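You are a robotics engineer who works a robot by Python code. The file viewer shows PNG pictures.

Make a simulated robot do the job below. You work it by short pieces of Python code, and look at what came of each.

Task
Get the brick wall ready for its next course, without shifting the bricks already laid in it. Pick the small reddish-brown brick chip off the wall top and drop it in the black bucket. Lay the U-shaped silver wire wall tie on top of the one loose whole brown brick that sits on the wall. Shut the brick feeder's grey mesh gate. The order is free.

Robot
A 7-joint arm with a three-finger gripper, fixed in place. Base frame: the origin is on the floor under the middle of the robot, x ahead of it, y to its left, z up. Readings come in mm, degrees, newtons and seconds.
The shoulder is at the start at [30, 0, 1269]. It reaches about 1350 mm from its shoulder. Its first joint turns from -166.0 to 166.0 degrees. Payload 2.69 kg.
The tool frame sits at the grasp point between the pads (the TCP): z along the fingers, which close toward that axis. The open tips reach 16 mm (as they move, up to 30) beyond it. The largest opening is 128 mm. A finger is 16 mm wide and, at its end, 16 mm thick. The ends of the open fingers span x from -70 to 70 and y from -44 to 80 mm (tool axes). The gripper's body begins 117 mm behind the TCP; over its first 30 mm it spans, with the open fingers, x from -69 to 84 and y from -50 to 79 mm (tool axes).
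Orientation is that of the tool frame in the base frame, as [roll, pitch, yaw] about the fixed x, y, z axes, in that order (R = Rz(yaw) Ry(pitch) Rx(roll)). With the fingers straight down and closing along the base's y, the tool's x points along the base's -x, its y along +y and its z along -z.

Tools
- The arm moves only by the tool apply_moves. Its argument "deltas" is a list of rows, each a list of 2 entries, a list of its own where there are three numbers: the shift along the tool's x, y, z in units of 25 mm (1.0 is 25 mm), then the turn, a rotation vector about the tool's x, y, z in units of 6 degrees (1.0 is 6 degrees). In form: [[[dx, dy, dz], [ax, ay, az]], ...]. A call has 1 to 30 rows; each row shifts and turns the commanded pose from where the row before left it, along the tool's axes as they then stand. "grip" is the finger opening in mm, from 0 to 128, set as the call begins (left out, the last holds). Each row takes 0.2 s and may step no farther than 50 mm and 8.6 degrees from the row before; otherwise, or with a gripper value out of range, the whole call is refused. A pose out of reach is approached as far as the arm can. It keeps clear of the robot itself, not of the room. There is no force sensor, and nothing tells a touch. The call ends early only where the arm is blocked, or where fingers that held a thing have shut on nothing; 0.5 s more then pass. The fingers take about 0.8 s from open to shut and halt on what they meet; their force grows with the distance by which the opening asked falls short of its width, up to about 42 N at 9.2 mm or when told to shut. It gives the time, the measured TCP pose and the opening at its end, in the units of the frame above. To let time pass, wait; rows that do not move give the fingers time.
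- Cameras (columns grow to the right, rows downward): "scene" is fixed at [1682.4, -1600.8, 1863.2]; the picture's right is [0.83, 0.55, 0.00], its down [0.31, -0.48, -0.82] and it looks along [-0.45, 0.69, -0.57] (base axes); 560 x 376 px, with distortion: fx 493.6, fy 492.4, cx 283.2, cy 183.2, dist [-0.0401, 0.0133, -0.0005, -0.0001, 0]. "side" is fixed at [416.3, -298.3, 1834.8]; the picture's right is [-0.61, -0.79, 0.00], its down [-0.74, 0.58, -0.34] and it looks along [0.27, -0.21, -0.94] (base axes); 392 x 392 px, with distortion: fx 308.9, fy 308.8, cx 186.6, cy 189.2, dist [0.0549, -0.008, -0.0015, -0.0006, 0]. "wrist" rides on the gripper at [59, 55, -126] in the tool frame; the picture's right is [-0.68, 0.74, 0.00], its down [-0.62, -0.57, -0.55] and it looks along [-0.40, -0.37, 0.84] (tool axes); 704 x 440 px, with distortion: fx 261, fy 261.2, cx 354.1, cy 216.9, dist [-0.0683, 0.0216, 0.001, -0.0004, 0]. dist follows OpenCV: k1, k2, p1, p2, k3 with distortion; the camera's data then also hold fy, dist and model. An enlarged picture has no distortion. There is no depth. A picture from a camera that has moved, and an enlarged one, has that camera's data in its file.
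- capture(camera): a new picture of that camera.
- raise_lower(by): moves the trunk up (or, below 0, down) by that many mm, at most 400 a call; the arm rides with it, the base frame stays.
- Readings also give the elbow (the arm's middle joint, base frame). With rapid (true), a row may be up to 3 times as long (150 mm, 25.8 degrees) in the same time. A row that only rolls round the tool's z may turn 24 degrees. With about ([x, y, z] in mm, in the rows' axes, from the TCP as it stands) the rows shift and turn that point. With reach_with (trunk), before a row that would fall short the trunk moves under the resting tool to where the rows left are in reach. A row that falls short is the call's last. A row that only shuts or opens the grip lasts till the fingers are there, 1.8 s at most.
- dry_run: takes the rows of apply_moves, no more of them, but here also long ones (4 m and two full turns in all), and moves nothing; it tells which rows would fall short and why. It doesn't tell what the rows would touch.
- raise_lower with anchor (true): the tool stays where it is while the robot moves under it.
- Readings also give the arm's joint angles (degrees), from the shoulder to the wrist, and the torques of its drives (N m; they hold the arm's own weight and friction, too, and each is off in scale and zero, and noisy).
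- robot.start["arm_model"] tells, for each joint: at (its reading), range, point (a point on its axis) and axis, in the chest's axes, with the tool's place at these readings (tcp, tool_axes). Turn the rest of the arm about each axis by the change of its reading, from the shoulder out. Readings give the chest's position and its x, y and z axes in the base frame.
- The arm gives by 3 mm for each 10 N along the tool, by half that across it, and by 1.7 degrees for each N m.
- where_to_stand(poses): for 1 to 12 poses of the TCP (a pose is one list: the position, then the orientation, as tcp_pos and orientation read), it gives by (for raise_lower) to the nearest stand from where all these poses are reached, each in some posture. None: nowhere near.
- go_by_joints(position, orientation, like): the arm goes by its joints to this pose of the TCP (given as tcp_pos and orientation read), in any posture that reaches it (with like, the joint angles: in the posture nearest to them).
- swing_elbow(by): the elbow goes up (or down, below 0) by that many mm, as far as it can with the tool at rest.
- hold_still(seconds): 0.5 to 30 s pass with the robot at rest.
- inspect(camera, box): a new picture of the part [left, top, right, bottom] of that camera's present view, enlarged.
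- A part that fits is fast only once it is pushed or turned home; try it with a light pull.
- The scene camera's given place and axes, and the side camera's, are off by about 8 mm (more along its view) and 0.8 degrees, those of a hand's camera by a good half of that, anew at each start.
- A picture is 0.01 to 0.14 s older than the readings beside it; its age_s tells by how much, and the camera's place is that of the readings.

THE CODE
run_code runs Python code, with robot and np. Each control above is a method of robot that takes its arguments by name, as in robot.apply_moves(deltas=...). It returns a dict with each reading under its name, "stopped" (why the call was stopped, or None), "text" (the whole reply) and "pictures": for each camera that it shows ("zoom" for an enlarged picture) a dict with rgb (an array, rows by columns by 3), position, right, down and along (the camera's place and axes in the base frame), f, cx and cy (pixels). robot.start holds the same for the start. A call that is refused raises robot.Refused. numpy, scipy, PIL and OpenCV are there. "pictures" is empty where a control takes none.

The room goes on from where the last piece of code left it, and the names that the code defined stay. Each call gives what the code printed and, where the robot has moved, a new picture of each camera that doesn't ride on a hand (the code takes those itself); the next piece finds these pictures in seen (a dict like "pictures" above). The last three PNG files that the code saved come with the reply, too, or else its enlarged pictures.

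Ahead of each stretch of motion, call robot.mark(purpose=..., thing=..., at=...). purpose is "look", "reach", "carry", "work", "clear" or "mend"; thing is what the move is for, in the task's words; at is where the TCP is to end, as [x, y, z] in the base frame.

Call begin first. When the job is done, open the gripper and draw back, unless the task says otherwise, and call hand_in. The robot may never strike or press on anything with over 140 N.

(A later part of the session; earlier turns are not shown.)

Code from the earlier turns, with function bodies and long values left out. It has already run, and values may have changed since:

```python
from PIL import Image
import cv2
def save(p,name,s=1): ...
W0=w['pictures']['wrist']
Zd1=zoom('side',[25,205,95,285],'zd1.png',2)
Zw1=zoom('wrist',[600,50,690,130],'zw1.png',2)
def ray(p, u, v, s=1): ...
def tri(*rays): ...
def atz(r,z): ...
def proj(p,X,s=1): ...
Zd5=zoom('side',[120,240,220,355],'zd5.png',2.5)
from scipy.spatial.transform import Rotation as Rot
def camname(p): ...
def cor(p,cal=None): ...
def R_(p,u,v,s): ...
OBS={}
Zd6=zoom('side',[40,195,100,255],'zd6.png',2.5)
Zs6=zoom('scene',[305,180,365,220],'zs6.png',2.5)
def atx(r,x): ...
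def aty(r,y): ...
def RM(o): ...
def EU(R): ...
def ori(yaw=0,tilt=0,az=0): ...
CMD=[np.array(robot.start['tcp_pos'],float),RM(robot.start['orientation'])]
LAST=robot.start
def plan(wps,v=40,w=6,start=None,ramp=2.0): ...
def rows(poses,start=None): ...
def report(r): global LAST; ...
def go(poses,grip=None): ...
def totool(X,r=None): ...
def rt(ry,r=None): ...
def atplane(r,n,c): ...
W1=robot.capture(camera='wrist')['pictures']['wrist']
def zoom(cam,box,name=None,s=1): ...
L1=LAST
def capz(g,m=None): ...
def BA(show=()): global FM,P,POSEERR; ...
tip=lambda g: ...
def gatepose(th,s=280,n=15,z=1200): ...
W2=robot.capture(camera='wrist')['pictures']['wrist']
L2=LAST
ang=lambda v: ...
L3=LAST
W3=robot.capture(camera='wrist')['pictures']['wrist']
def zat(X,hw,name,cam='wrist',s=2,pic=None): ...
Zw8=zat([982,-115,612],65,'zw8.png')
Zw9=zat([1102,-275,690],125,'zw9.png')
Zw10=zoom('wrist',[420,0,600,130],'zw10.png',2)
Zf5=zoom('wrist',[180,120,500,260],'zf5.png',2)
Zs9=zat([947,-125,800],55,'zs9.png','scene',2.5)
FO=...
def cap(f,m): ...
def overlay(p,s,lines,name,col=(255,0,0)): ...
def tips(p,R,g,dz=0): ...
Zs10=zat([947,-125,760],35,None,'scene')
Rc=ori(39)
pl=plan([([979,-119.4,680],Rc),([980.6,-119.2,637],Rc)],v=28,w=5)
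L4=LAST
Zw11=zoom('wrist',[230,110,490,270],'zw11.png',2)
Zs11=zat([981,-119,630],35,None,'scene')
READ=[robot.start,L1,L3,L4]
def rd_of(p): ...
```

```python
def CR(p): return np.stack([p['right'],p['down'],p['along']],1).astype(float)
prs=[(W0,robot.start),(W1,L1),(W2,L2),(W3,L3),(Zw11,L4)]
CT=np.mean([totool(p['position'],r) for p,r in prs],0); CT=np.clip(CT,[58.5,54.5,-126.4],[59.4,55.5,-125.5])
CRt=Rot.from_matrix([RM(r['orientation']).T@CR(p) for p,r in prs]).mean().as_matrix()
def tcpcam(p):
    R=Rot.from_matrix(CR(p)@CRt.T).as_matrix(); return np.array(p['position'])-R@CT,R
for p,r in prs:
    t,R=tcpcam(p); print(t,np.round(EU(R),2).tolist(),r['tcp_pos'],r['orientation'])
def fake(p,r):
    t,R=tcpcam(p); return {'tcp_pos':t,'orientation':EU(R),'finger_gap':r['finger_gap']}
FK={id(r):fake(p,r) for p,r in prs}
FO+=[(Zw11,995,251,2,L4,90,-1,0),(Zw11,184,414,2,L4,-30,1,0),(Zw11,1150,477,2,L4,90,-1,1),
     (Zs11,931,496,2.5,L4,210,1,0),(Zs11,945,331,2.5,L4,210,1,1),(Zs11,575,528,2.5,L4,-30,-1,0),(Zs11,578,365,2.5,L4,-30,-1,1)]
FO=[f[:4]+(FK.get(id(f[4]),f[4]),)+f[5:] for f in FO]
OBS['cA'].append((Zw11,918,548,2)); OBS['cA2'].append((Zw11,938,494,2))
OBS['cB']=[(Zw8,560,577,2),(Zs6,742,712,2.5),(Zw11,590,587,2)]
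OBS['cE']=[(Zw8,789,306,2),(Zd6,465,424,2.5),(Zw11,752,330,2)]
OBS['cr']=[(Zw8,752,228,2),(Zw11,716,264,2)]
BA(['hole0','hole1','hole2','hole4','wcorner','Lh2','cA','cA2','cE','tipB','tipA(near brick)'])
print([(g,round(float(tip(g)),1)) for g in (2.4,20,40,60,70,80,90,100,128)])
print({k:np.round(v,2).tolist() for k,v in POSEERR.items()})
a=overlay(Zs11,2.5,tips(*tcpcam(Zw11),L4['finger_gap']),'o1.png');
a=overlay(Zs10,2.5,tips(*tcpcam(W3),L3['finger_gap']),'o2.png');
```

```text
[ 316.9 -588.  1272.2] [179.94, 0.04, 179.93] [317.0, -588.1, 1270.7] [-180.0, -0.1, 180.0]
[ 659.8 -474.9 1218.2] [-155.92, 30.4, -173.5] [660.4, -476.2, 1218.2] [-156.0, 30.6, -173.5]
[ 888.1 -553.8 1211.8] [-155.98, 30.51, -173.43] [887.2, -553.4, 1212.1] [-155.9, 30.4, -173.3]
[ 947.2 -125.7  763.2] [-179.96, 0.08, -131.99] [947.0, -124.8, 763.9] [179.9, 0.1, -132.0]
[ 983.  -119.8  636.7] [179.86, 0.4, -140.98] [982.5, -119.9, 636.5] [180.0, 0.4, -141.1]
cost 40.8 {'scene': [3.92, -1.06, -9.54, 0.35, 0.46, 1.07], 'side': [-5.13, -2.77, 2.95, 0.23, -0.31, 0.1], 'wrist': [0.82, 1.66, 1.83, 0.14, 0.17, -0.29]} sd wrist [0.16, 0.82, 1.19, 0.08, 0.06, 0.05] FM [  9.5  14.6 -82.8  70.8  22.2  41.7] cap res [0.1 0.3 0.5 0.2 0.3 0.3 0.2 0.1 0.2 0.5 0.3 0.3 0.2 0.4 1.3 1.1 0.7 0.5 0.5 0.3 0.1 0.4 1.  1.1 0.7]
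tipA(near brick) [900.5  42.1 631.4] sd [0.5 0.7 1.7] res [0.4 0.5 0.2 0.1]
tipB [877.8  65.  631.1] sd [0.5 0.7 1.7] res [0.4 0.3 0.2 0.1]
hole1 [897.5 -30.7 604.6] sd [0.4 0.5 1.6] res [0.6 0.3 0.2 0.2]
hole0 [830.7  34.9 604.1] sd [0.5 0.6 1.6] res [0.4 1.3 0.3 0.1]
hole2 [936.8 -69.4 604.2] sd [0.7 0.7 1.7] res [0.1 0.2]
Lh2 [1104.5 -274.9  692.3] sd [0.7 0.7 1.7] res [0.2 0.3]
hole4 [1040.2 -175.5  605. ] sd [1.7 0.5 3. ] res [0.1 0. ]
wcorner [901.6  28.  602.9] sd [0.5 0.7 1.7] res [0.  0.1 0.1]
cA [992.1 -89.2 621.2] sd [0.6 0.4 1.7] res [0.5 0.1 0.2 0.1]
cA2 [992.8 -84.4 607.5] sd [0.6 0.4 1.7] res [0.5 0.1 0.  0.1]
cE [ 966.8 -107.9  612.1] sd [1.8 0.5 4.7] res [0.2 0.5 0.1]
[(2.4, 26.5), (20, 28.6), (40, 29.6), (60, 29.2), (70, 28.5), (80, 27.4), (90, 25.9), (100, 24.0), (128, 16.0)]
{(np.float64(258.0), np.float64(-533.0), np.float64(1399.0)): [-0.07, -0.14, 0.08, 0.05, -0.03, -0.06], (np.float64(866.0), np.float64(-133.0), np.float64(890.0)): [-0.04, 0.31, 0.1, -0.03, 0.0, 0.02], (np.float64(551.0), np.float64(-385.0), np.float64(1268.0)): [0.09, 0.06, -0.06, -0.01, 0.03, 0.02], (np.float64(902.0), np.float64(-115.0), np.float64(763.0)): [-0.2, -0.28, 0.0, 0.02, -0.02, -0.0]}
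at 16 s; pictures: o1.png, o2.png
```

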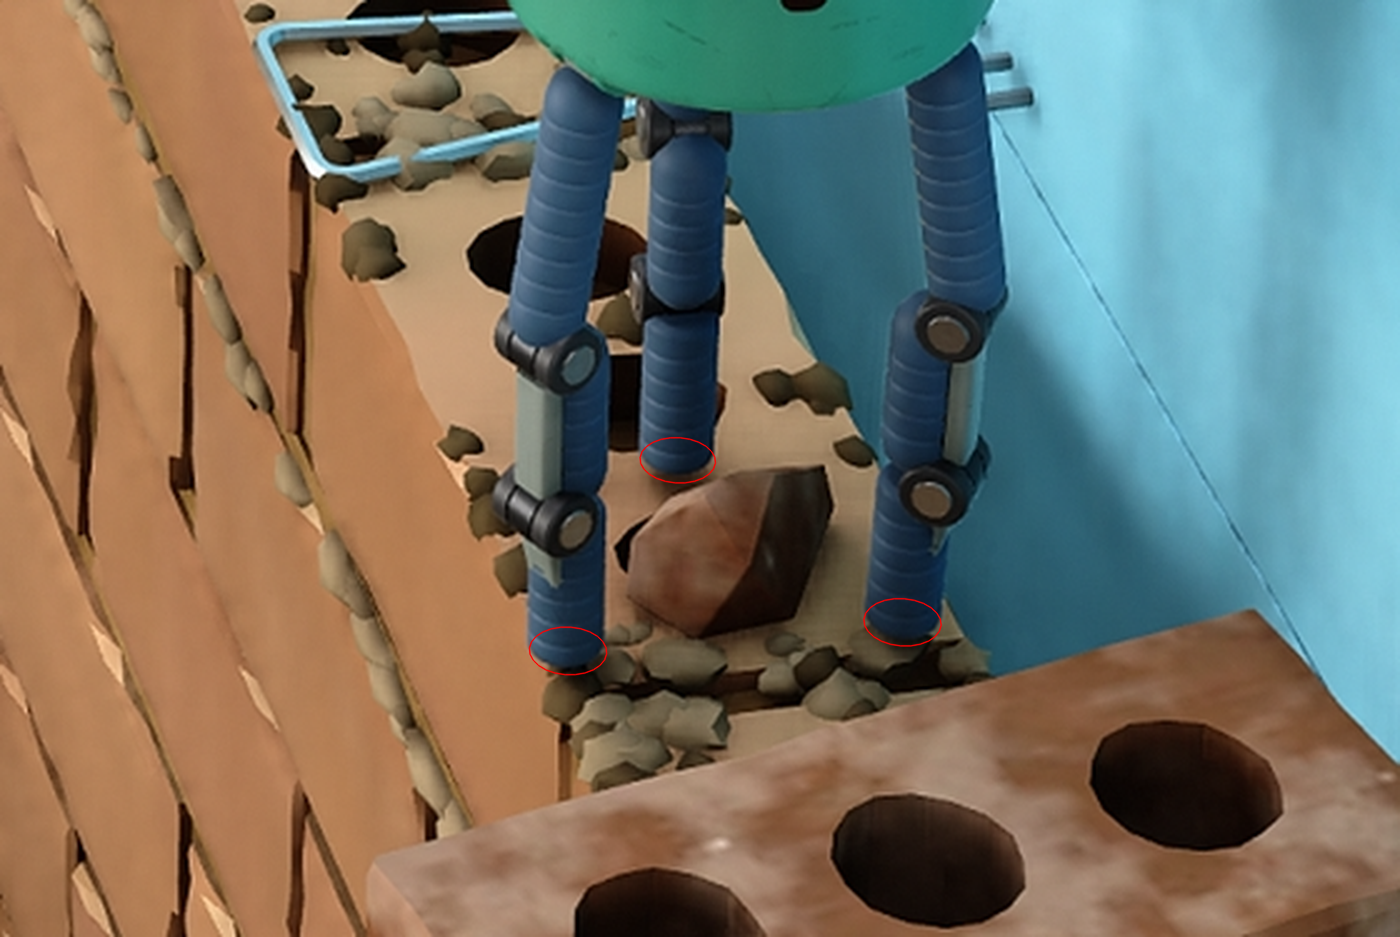

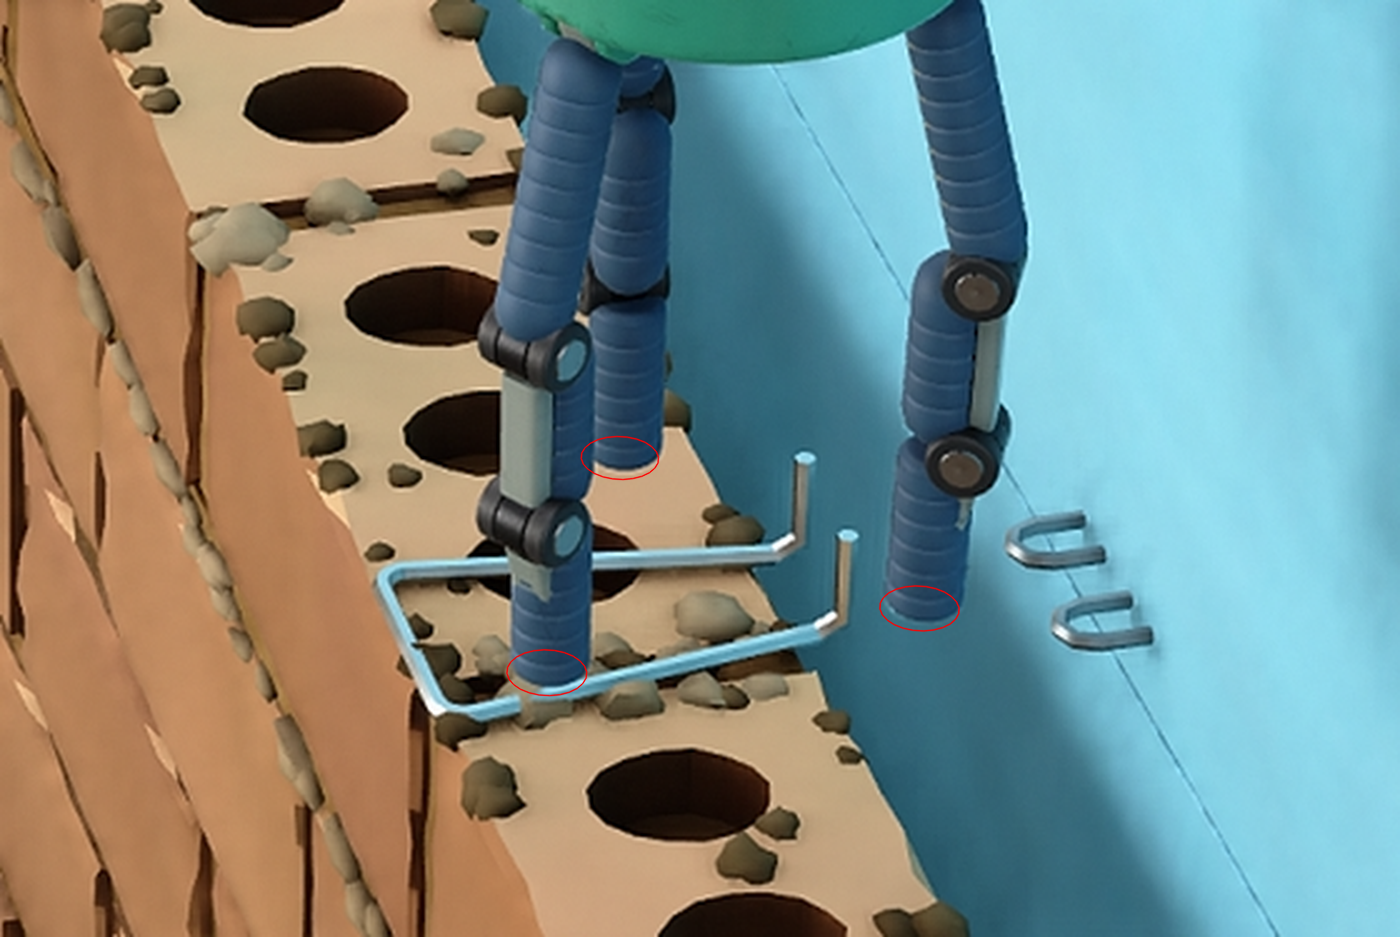

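```python
p=CMD[0]+[-1.3,0.5,-2.2]
r=go([(p,Rc),(p,Rc),(p,Rc)],grip=26); L5=LAST
Zw12=zoom('wrist',[230,110,490,270],'zw12.png',2); print(tcpcam(Zw12)[0])
Zs12=zat([981,-119,630],35,'zs12.png','scene',2.5)
```

```text
t 16.4 stopped None tcp [981.0, -119.1, 635.2] err [ 1.7 -0.4  0.4] [0.31, -0.39, -0.0] gap 36.6 
 q [7.2, 63.3, 18.8, 45.5, 0.3, 52.2, -46.5] tau [1.52, -56.93, -35.76, -14.74, 0.07, -0.31, -0.24] elbow [550.8, -62.9, 1189.3] chest [0.3, -0.5, 1072.7]
[ 980.7 -120.   636.8]
at 16 s; pictures: scene, side, zw12.png, zs12.png
```

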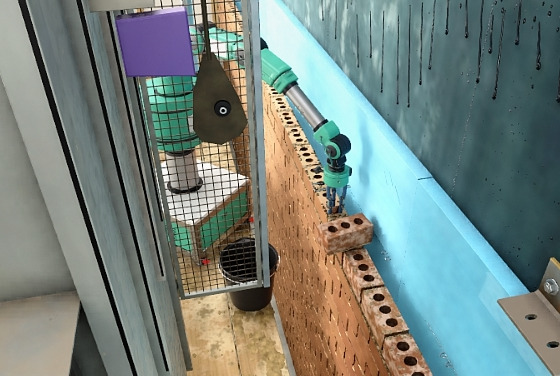

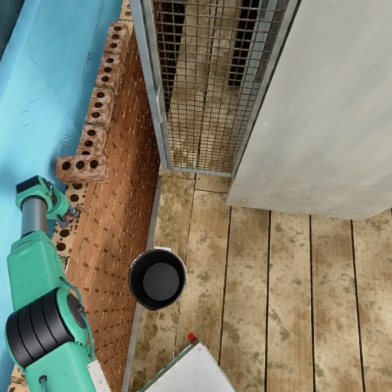

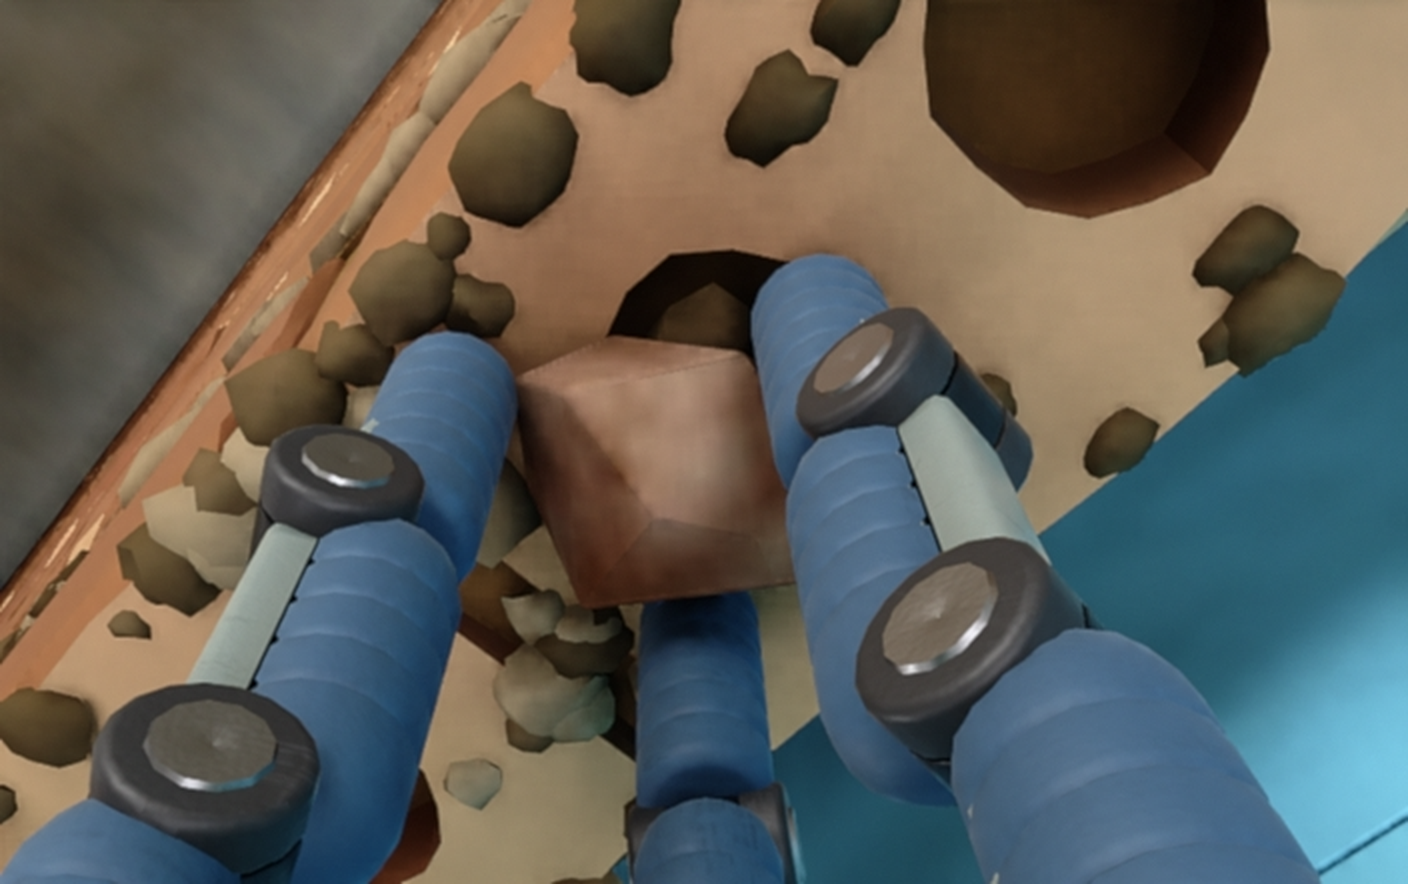

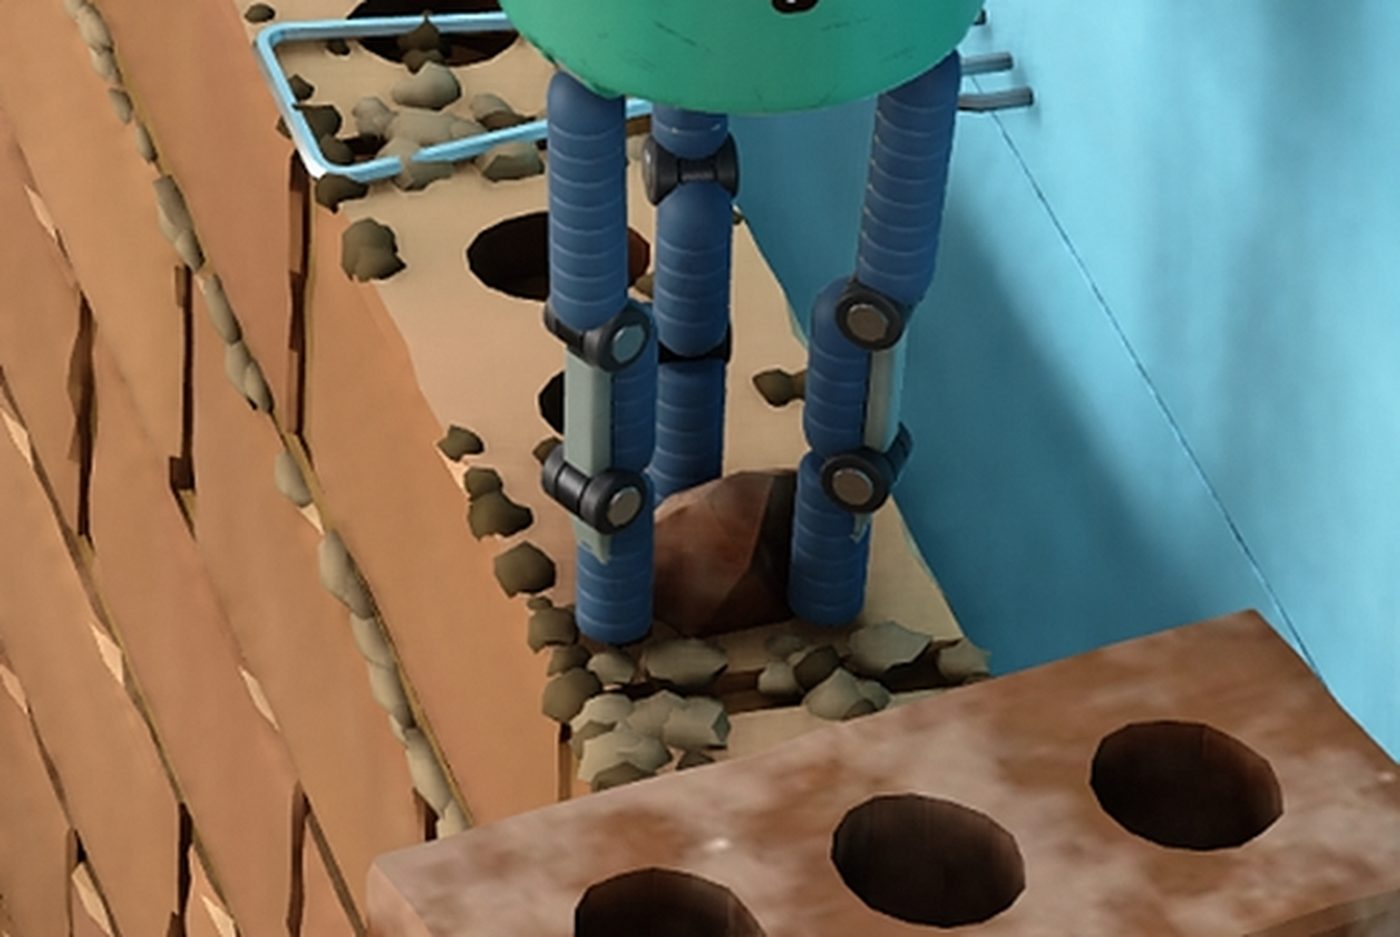

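```python
zr=P['bmark'][2]+8
rim=np.array([atz(R_(Zd5,u,v,2.5),zr) for u,v in [(133,320),(622,325),(378,79),(205,150),(552,497),(550,150)]])
A=np.c_[2*rim[:,:2],np.ones(len(rim))]; s=np.linalg.lstsq(A,(rim[:,:2]**2).sum(1),rcond=None)[0]
print('bucket',s[:2],np.sqrt(s[2]+s[0]**2+s[1]**2),zr,atz(R_(Zd5,415,360,2.5),8))
BK=s[:2]
robot.mark(purpose='carry',thing="small reddish-brown brick chip",at=[round(BK[0]),round(BK[1]),250])
r=go(plan([(CMD[0]+[0,0,24],Rc)],v=14,ramp=1.2)); L6=LAST
Zw13=zoom('wrist',[230,110,490,270],'zw13.png',2); print(tcpcam(Zw13)[0])
Zs13=zat([981,-119,640],35,'zs13.png','scene',2.5)
Zd13=zat([981,-119,640],30,'zd13.png','side',2.5)
```

```text
bucket [ 613.  -247.6] 138.80553783930125 256.71567104713574 [ 607.8 -246.5    8. ]
t 17.4 stopped None tcp [980.0, -117.4, 658.0] err [ 0.7  1.3 -0.8] [0.19, -0.23, -0.0] gap 36.6 
 q [7.2, 61.5, 18.8, 46.5, 0.3, 53.0, -46.4] tau [0.4, -56.77, -37.8, -15.26, 0.04, 0.1, -0.23] elbow [549.3, -65.4, 1206.0] chest [0.4, -0.5, 1072.7]
[ 980.5 -119.8  657.5]
at 17 s; pictures: scene, side, zw13.png, zs13.png, zd13.png
```

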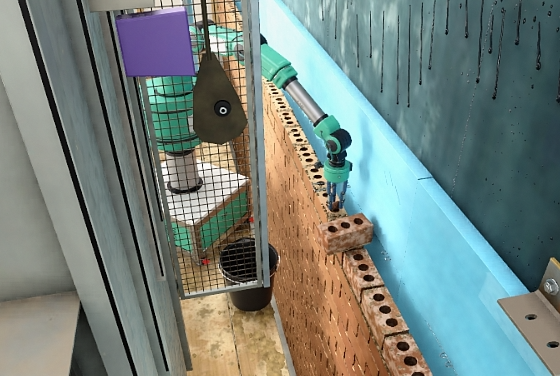

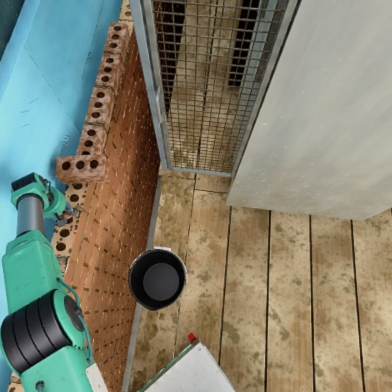

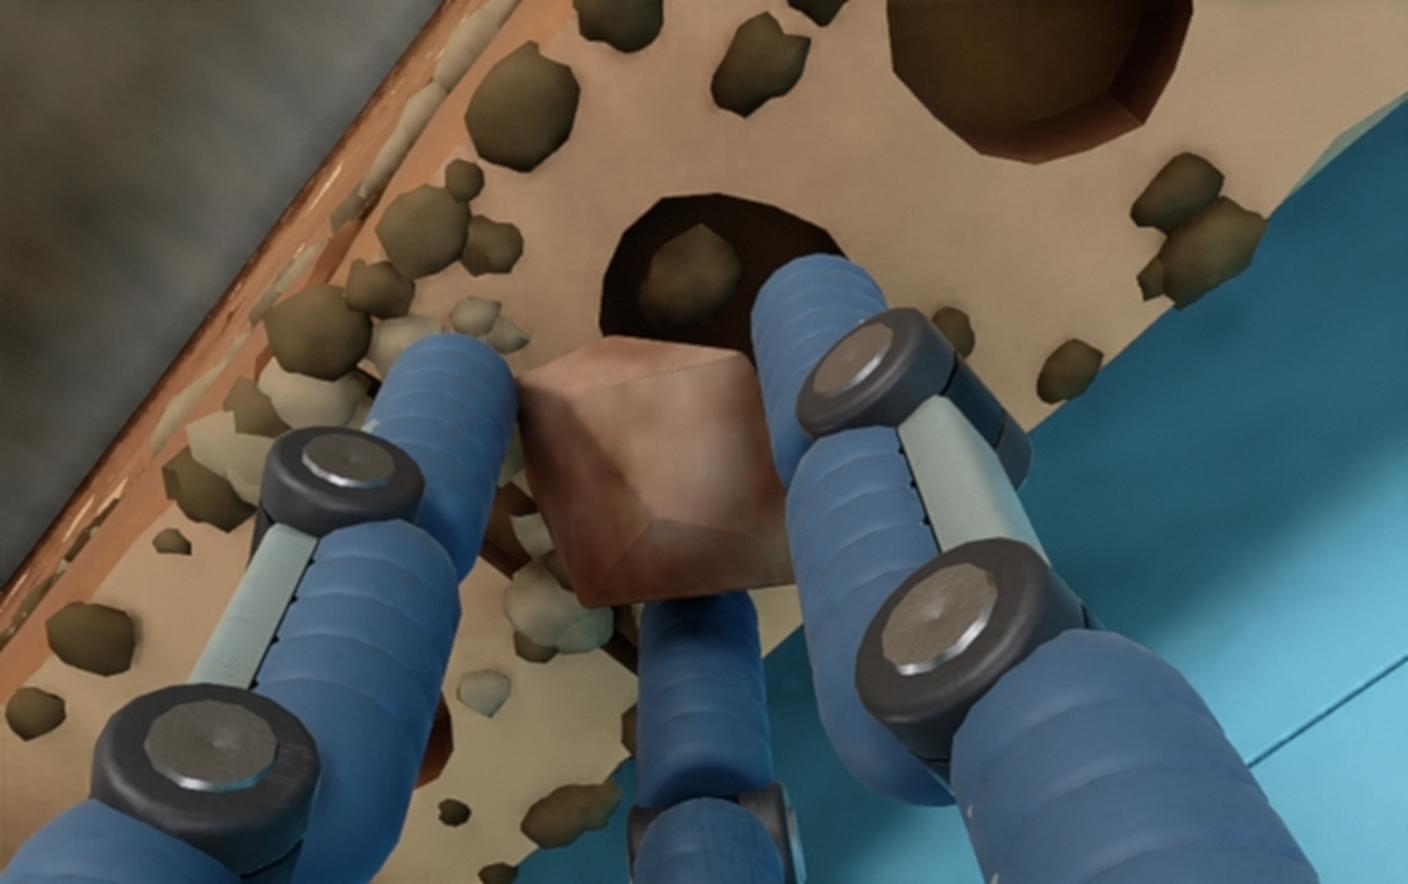

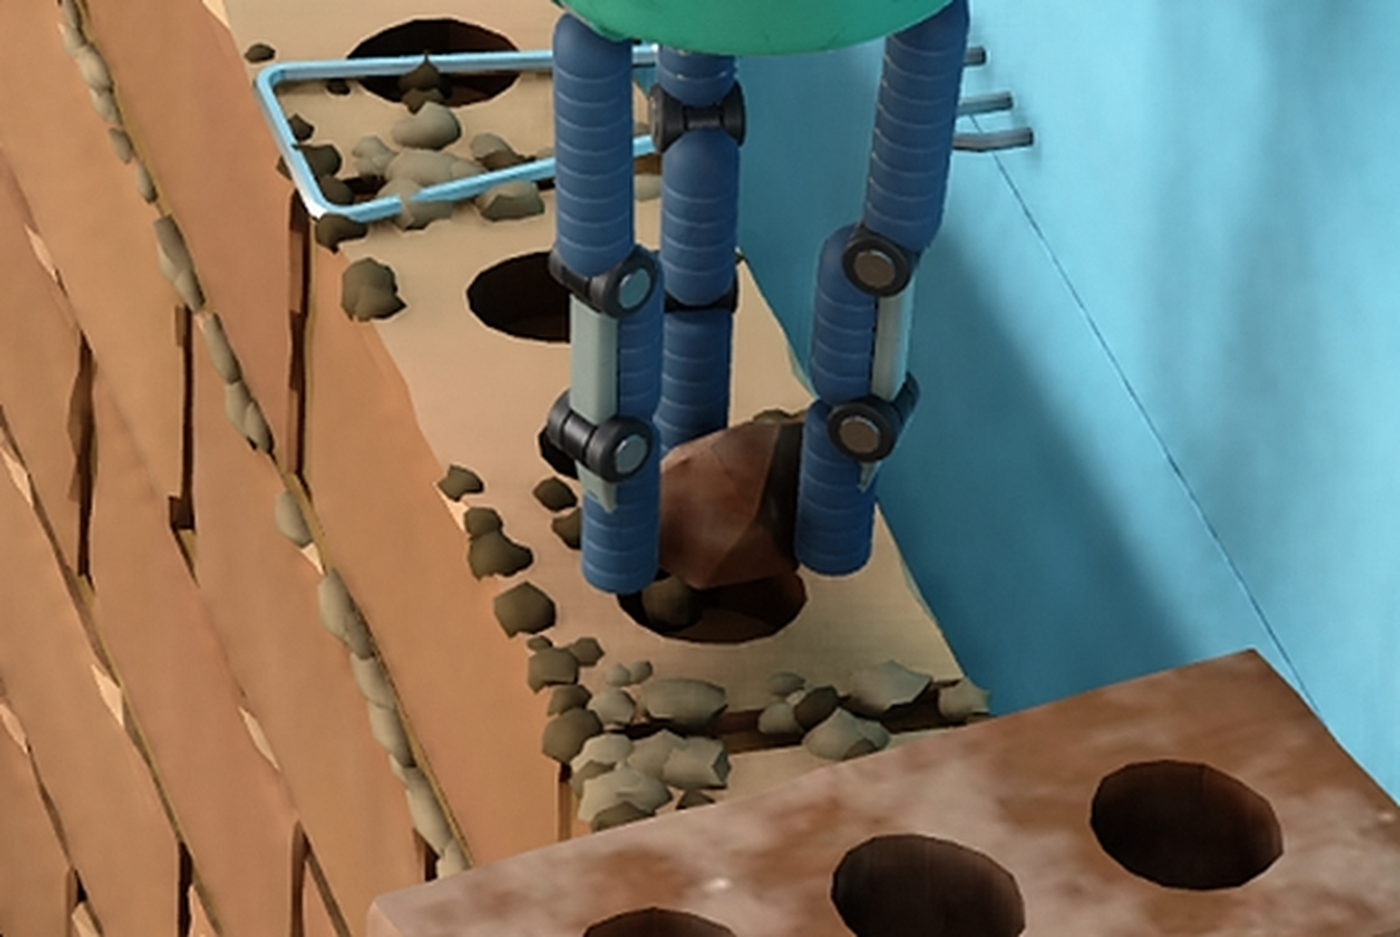

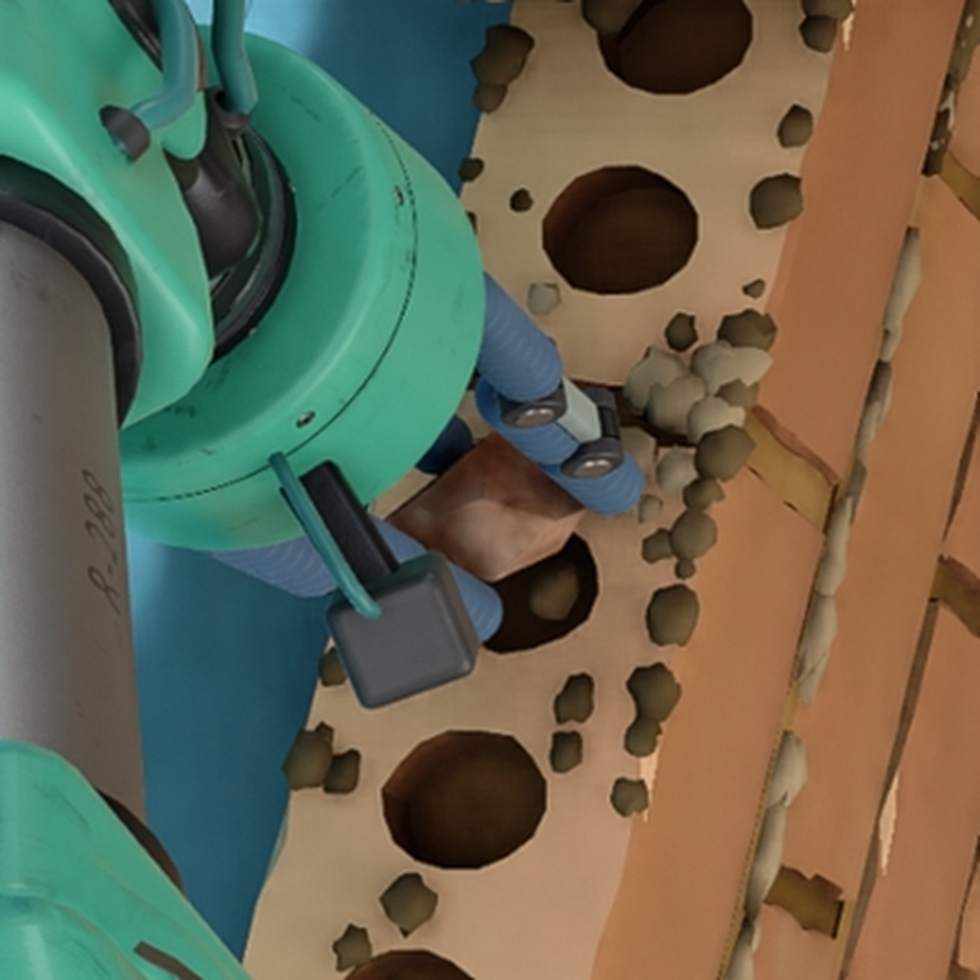

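```python
pl=plan([([870,-165,655],ori(34)),([660,-237,440],ori(25)),([610,-247,240],ori(23))],v=40,w=5,ramp=2.5)
print(len(pl),robot.dry_run(deltas=rows(pl))['text'])
r=go(pl); L7=LAST
W7=robot.capture(camera='wrist')['pictures']['wrist']; save(W7,'w7.png',2); print(tcpcam(W7)[0])
```

```text
19 every row is in reach
t 21.7 stopped None tcp [612.2, -247.9, 240.1] err [ 2.2 -0.9  0.1] [-0.22, 0.01, 0.0] gap 36.6 
 q [23.0, 71.4, 39.8, 59.0, -1.4, 9.8, -44.7] tau [-0.21, -44.89, -22.66, -6.77, 0.16, 0.05, -0.35] elbow [490.7, -195.0, 1012.4] chest [0.3, -0.5, 1066.0]
[ 612.3 -248.7  239.6]
at 22 s; pictures: scene, side, w7.png
```

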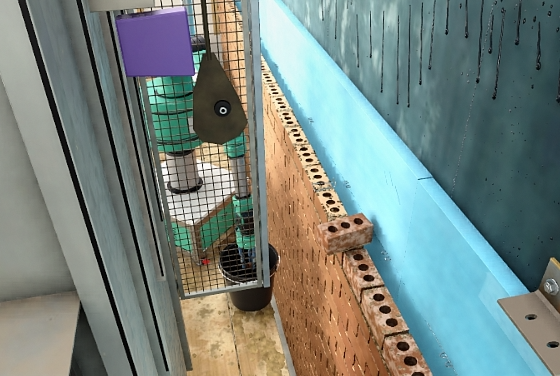

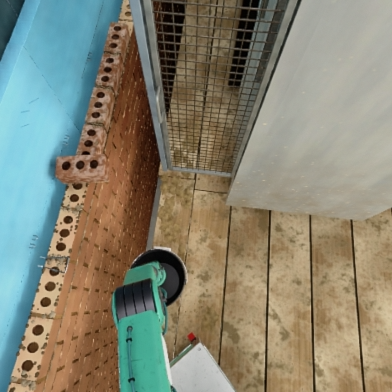

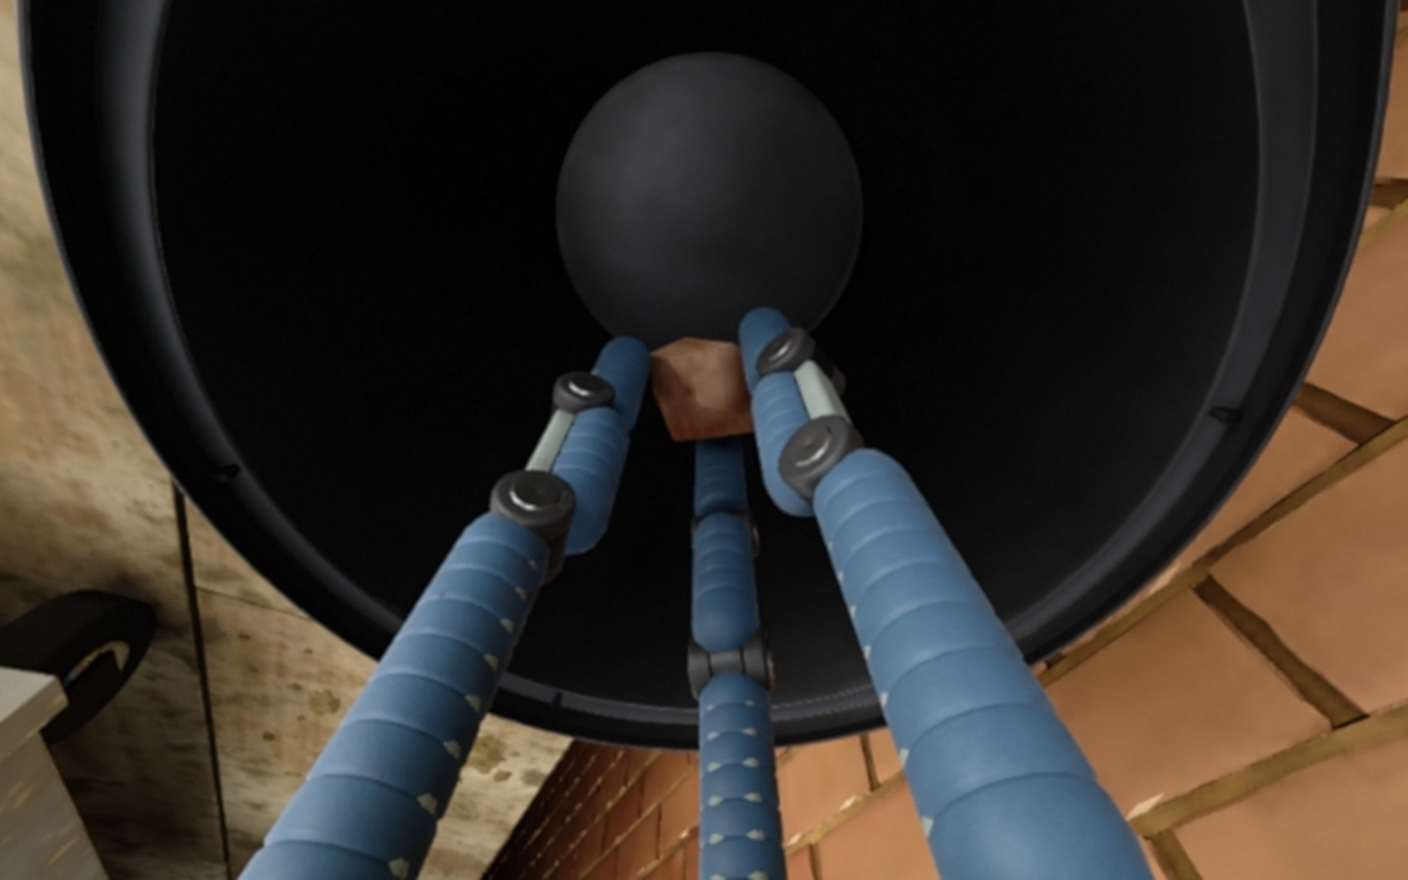

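```python
def line3(*obs):
    N=[];c=[]
    for p,a,b,s in obs:
        o,d1=R_(p,*a,s);_,d2=R_(p,*b,s);n=np.cross(d1,d2);n/=np.linalg.norm(n);N.append(n);c.append(n@o)
    N=np.array(N);c=np.array(c);d=np.linalg.svd(N)[2][-1]
    x=np.linalg.lstsq(np.vstack([N,d]),np.r_[c,d@[850,15,606]],rcond=None)[0]
    return x,d,N@x-c
LB=[(Zw10,(440,180),(640,12),2),(Zw1,(425,465),(530,283),2),(Zs6,(172,125),(222,230),2.5),(Zd1,(471,530),(445,645),2)]
LA=[(Zw10,(440,305),(712,690),2),(Zw1,(450,507),(750,472),2),(Zs6,(300,250),(660,162),2.5),(Zd1,(450,513),(260,518),2)]
LC=[(Zw10,(845,5),(923,540),2),(Zw1,(590,261),(845,328),2),(Zs6,(200,86),(610,68),2.5),(Zd1,(420,658),(235,605),2)]
for L in (LB,LA,LC):
    x,d,e=line3(*L); print(x,np.round(d,3).tolist(),e)
zw=606.5
def l2(L):
    Q=np.array([atz(R_(p,*q,s),zw)[:2] for p,a,b,s in L for q in (a,b)]); m=Q.mean(0); d=np.linalg.svd(Q-m)[2][0]; return m,d
def inter(a,b):
    t=np.linalg.solve(np.c_[a[1],-b[1]],b[0]-a[0]); return a[0]+t[0]*a[1]
lb,la,lc=l2(LB),l2(LA),l2(LC)
cA,cB=inter(lb,la),inter(lb,lc); tA,tB=P['tipA(near brick)'][:2],P['tipB'][:2]
u=(tA+tB)/2-(cA+cB)/2; print('corners',cA,cB,'width',np.linalg.norm(cA-cB),'len',np.linalg.norm(u),'az',ang(u),'tipw',np.linalg.norm(tA-tB))
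Lt=np.linalg.norm(u);u/=Lt;hb=np.linalg.norm(cA-cB)/2;ht=np.linalg.norm(tA-tB)/2;k=(hb-ht)/Lt
Rr=(hb+k*10.3+10.3*np.hypot(1,k))/(0.866+1.5*k); G=(cA+cB)/2+u*(Rr-10.3)
print('R',Rr,'gap',2*(Rr-8),'centre',G,'leg contact at',1.5*Rr-10.3)
print('front edge',[atz(R_(Zw10,*q,2),604)[:2].sum()/2**.5 for q in [(330,290),(170,405)]],[atz(R_(Zw1,*q,2),604)[:2].sum()/2**.5 for q in [(545,232),(372,545)]],'base',cA.sum()/2**.5,cB.sum()/2**.5)
```

```text
[820.2 -15.2 609.3] [-0.711, 0.703, 0.008] [-0.3 -0.2 -0.6 -0.1]
[869.7   0.6 606.5] [-0.59, -0.808, -0.003] [ 0.3 -1.5 -0.3  1.3]
[836.5  33.1 606.1] [-0.801, -0.599, 0.014] [ 0.1 -0.9  0.1  0.7]
corners [843.  -36.1] [800.6   6.4] width 60.02114384611658 len 95.99263869007504 az 45.45000927613466 tipw 32.21267625251067
R 38.68838971253332 gap 61.376779425066644 centre [841.7   5.4] leg contact at 47.73258456879998
front edge [np.float64(572.0772200008531), np.float64(569.8112414956131)] [np.float64(571.3153973406961), np.float64(572.4263575906051)] base 570.6027240540203 570.5807196771229
at 22 s; pictures: none, as the robot has not moved
```

```python
robot.mark(purpose='clear',thing="small reddish-brown brick chip",at=[612,-248,240])
r=go([(CMD[0],CMD[1])],grip=82)
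W8=robot.capture(camera='wrist')['pictures']['wrist']; save(W8,'w8.png',1)
CMD[0]=CMD[0]+[1.6,-1.1,-0.8]
Rt=ori(15.45,2.5,45.45)
GT=np.r_[G,606.5]-Rt[:,2]*26.5
print(GT)
robot.mark(purpose='reach',thing="U-shaped silver wire wall tie",at=GT.round().tolist())
pl=plan([([625,-235,350],ori(21)),([735,-102,640],ori(17,1.5,45)),([825,-11,690],Rt),(GT+[-0.5,-0.5,28],Rt),(GT+[0,0,7],Rt)],v=38,w=5,ramp=3)
print(len(pl),robot.dry_run(deltas=rows(pl))['text']); print(np.array([a[0] for a in pl[-9:]]))
r=go(pl); L9=LAST
Zw14=zoom('wrist',[200,90,560,315],'zw14.png',2); print(tcpcam(Zw14)[0],EU(tcpcam(Zw14)[1]),EU(Rt))
Zs14=zat([845,10,625],35,'zs14.png','scene',2.5)
```

```text
t 22.8 stopped None tcp [612.2, -247.7, 240.1] err [ 2.2 -0.7  0.1] [0.03, -0.32, 0.1] gap 82.4 
 q [23.1, 71.3, 39.8, 59.2, 0.3, 9.4, -46.5] tau [1.27, -45.35, -21.73, -6.29, 0.18, 0.0, -0.17] elbow [492.6, -198.4, 1014.9] chest [0.2, -0.5, 1066.0]
[840.9   4.6 633. ]
20 every row is in reach
[[ 712.1 -128.4  609.9]
 [ 728.7 -109.1  632.9]
 [ 748.   -88.   651.9]
 [ 774.3  -61.2  670.3]
 [ 802.   -33.6  684.4]
 [ 825.1  -10.9  690. ]
 [ 839.9    3.6  665.1]
 [ 840.8    4.5  646.6]
 [ 840.9    4.6  640. ]]
t 27.6 stopped None tcp [837.8, 6.7, 640.7] err [-3.1  2.1  0.7] [0.03, 0.08, 0.08] gap 82.4 
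 q [0.1, 42.9, 30.4, 70.6, 3.1, 34.4, -18.2] tau [0.17, -48.8, -33.37, -11.84, 0.14, -0.05, -0.09] elbow [493.3, -1.7, 1304.9] chest [0.1, -0.4, 1066.0]
[840.4   4.9 640.8] [ 178.8    2.2 -164.5] [ 178.7    2.2 -164.6]
at 28 s; pictures: scene, side, w8.png, zw14.png, zs14.png
```

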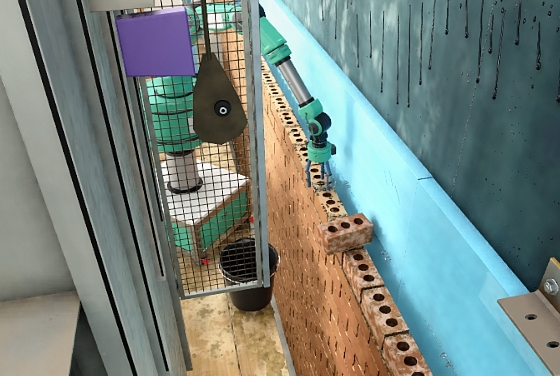

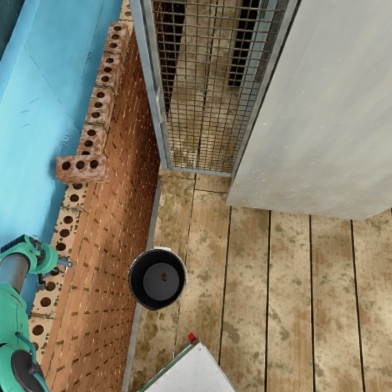

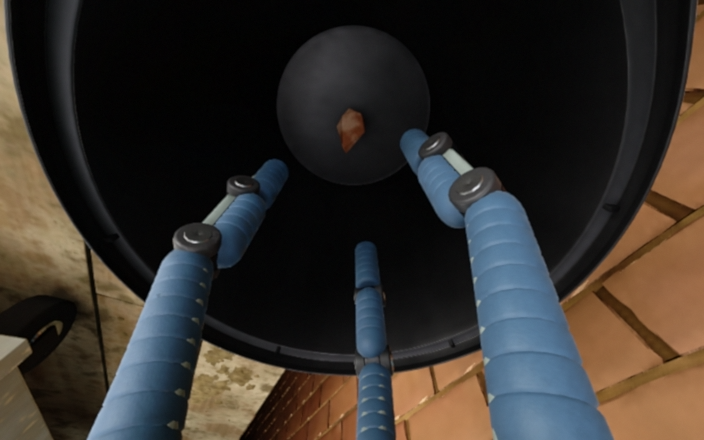

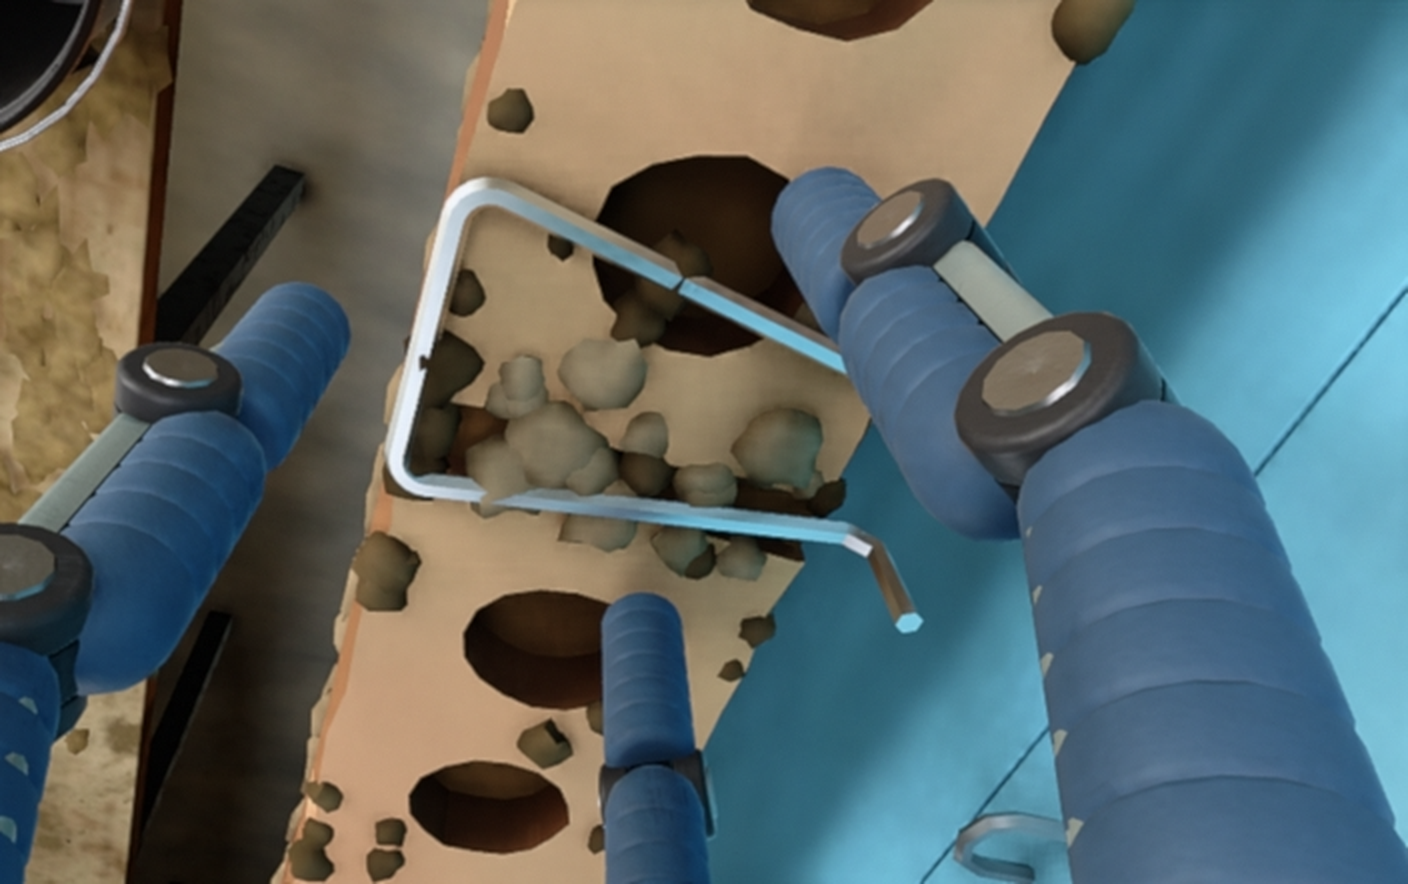

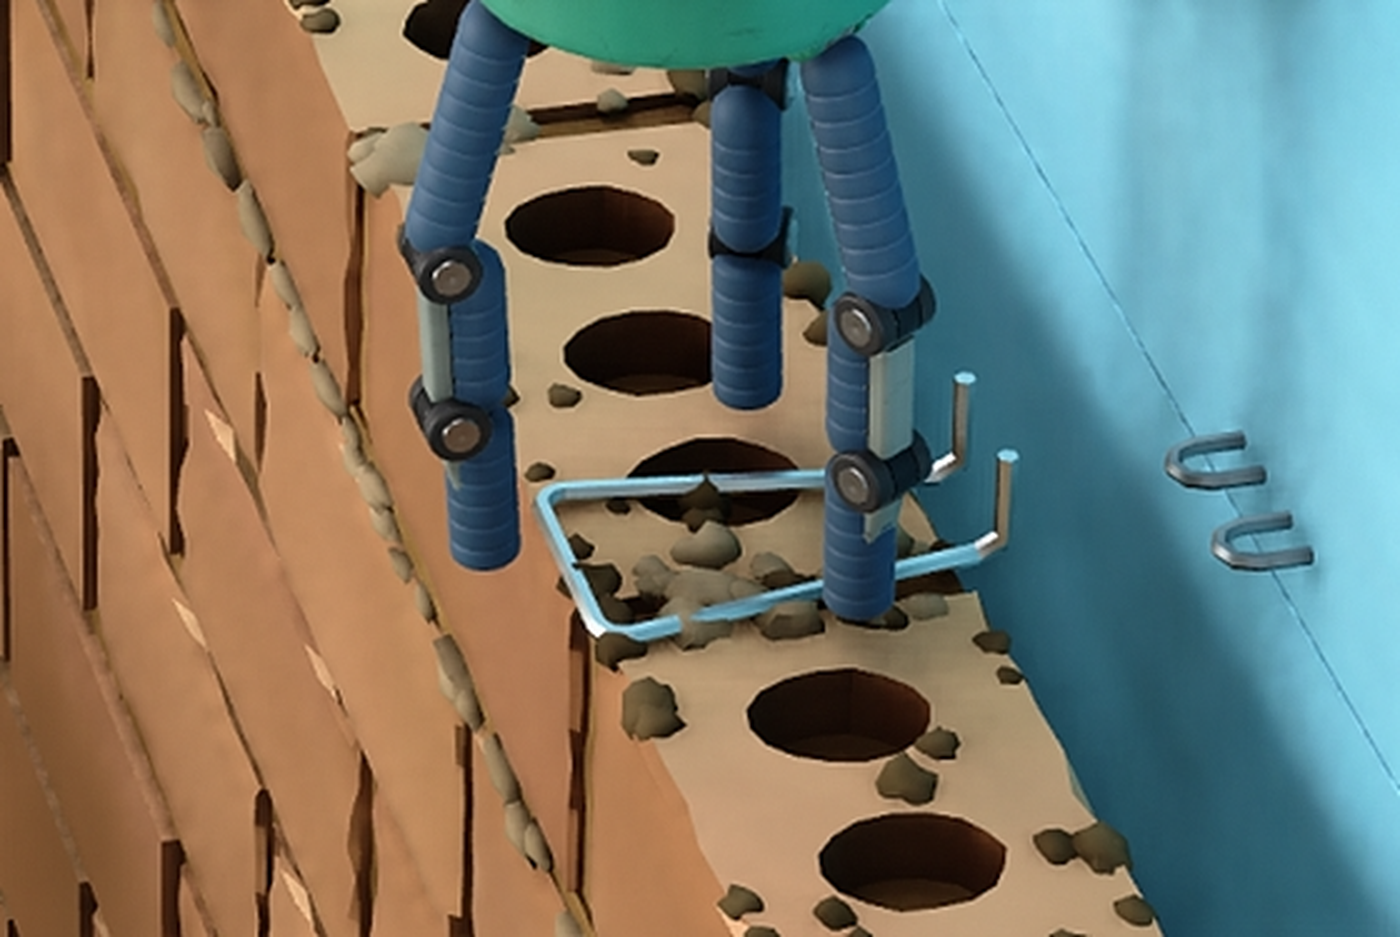

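```python
F9=fake(Zw14,L9); F6=fake(Zw13,L6)
FO+=[(Zw14,889,214,2,F9,90,-1,0),(Zw14,181,364,2,F9,-30,1,0),(Zw14,1035,368,2,F9,90,-1,1),
     (Zs14,854,485,2.5,F9,210,1,0),(Zs14,857,325,2.5,F9,210,1,1),(Zs14,459,434,2.5,F9,-30,-1,0),(Zs14,451,276,2.5,F9,-30,-1,1),
     (Zd13,592,462,2.5,F6,-30,1,0),(Zd13,535,414,2.5,F6,-30,1,1),(Zs13,860,432,2.5,F6,210,1,0),(Zs13,630,455,2.5,F6,-30,-1,0),(Zw13,851,356,2,F6,90,-1,0),(Zw13,349,457,2,F6,-30,1,0)]
OBS['tipA(near brick)'].append((Zw14,909,623,2)); OBS['hole2'].append((Zw14,489,805,2)); OBS['wcorner'].append((Zw14,806,561,2))
OBS['notch']=[(Zw14,688,277,2),(Zw10,890,180,2),(Zw1,690,279,2),(Zs6,360,64,2.5)]
BA(['hole0','hole1','hole2','wcorner','notch','Lh1','Lh2','Lh3','Lc1','Lc2','Lc3','Lc4','tipB','tipA(near brick)'])
LB.append((Zw14,(452,225),(402,440),2)); LA.append((Zw14,(430,486),(835,532),2)); LC.append((Zw14,(510,195),(835,357),2))
for L in (LB,LA,LC):
    x,d,e=line3(*L); print(x,np.round(d,3).tolist(),e)
print([(g,round(float(tip(g)),1)) for g in (2.4,20,40,60,70,80,90,100,128)])
lb,la,lc=l2(LB),l2(LA),l2(LC); print(inter(lb,la),inter(lb,lc))
```

```text
cost 57.0 {'scene': [4.63, -0.41, -8.29, 0.36, 0.43, 1.06], 'side': [-4.73, -2.54, 3.71, 0.24, -0.31, 0.1], 'wrist': [0.91, 1.75, 2.12, 0.16, 0.14, -0.29]} sd wrist [0.15, 0.78, 1.14, 0.07, 0.05, 0.04] FM [  9.4  14.5 -82.3  70.6  22.3  41.7] cap res [0.1 0.3 0.5 0.1 0.3 0.3 0.2 0.1 0.2 0.4 0.3 0.4 0.2 0.4 0.9 0.7 1.1 0.5 0.5 0.4 0.1 0.  1.1 1.5 1.1 0.4 0.1 0.3 1.  0.9 0.8 0.6 1.5 1.3 1.1 0.2 0.2 0.2]
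tipA(near brick) [900.2  40.8 632.3] sd [0.4 0.4 1.5] res [0.9 0.7 0.1 0.1 0.2]
tipB [877.8  64.4 631.1] sd [0.4 0.6 1.6] res [0.6 0.5 0.4 0.1]
hole1 [897.5 -31.2 604.6] sd [0.4 0.4 1.6] res [0.4 0.3 0.4 0.2]
hole0 [830.7  34.4 604. ] sd [0.4 0.5 1.5] res [0.2 1.5 0.2 0.1]
hole2 [936.3 -70.  603.8] sd [0.5 0.4 1.5] res [0.4 0.1 0.1]
Lh1 [1135.6 -229.7  692.3] sd [0.6 0.4 1.5] res [0.1 0.1 0. ]
Lh2 [1104.2 -275.3  692.1] sd [0.7 0.6 1.6] res [0.1 0.2]
Lh3 [1073.5 -321.   692.6] sd [0.7 0.6 1.6] res [0.1 0.3]
Lc1 [1193.4 -219.8  692.1] sd [0.7 0.4 1.5] res [0.6 0.9 0.2 0.3]
Lc2 [1086.5 -378.   692.1] sd [0.6 0.4 1.5] res [0.1 0.8 0.3 0. ]
Lc3 [1014.1 -329.2  691.4] sd [0.7 0.6 1.6] res [0.5 0.8]
Lc4 [1123.8 -173.   691.8] sd [0.7 0.7 1.6] res [0.4 0.6]
wcorner [901.4  26.9 603.8] sd [0.4 0.4 1.5] res [0.1 0.3 0.6 0.1]
notch [831.   30.1 608.1] sd [0.4 0.3 1.5] res [0.1 0.1 0.2 0.7]
[820.5 -15.3 608.1] [-0.715, 0.699, 0.017] [-0.5 -0.4 -0.7  0.2  0.1]
[869.9   0.5 606.6] [0.589, 0.808, 0.002] [ 0.3 -1.1 -0.4  1.4 -0.4]
[837.   32.7 606.5] [-0.806, -0.593, 0.002] [ 0.2 -0.5 -0.2  0.9 -0.5]
[(2.4, 26.4), (20, 28.5), (40, 29.6), (60, 29.2), (70, 28.5), (80, 27.4), (90, 25.9), (100, 24.0), (128, 16.0)]
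[842.9 -36.6] [800.2   5.6]
at 28 s; pictures: none, as the robot has not moved
```

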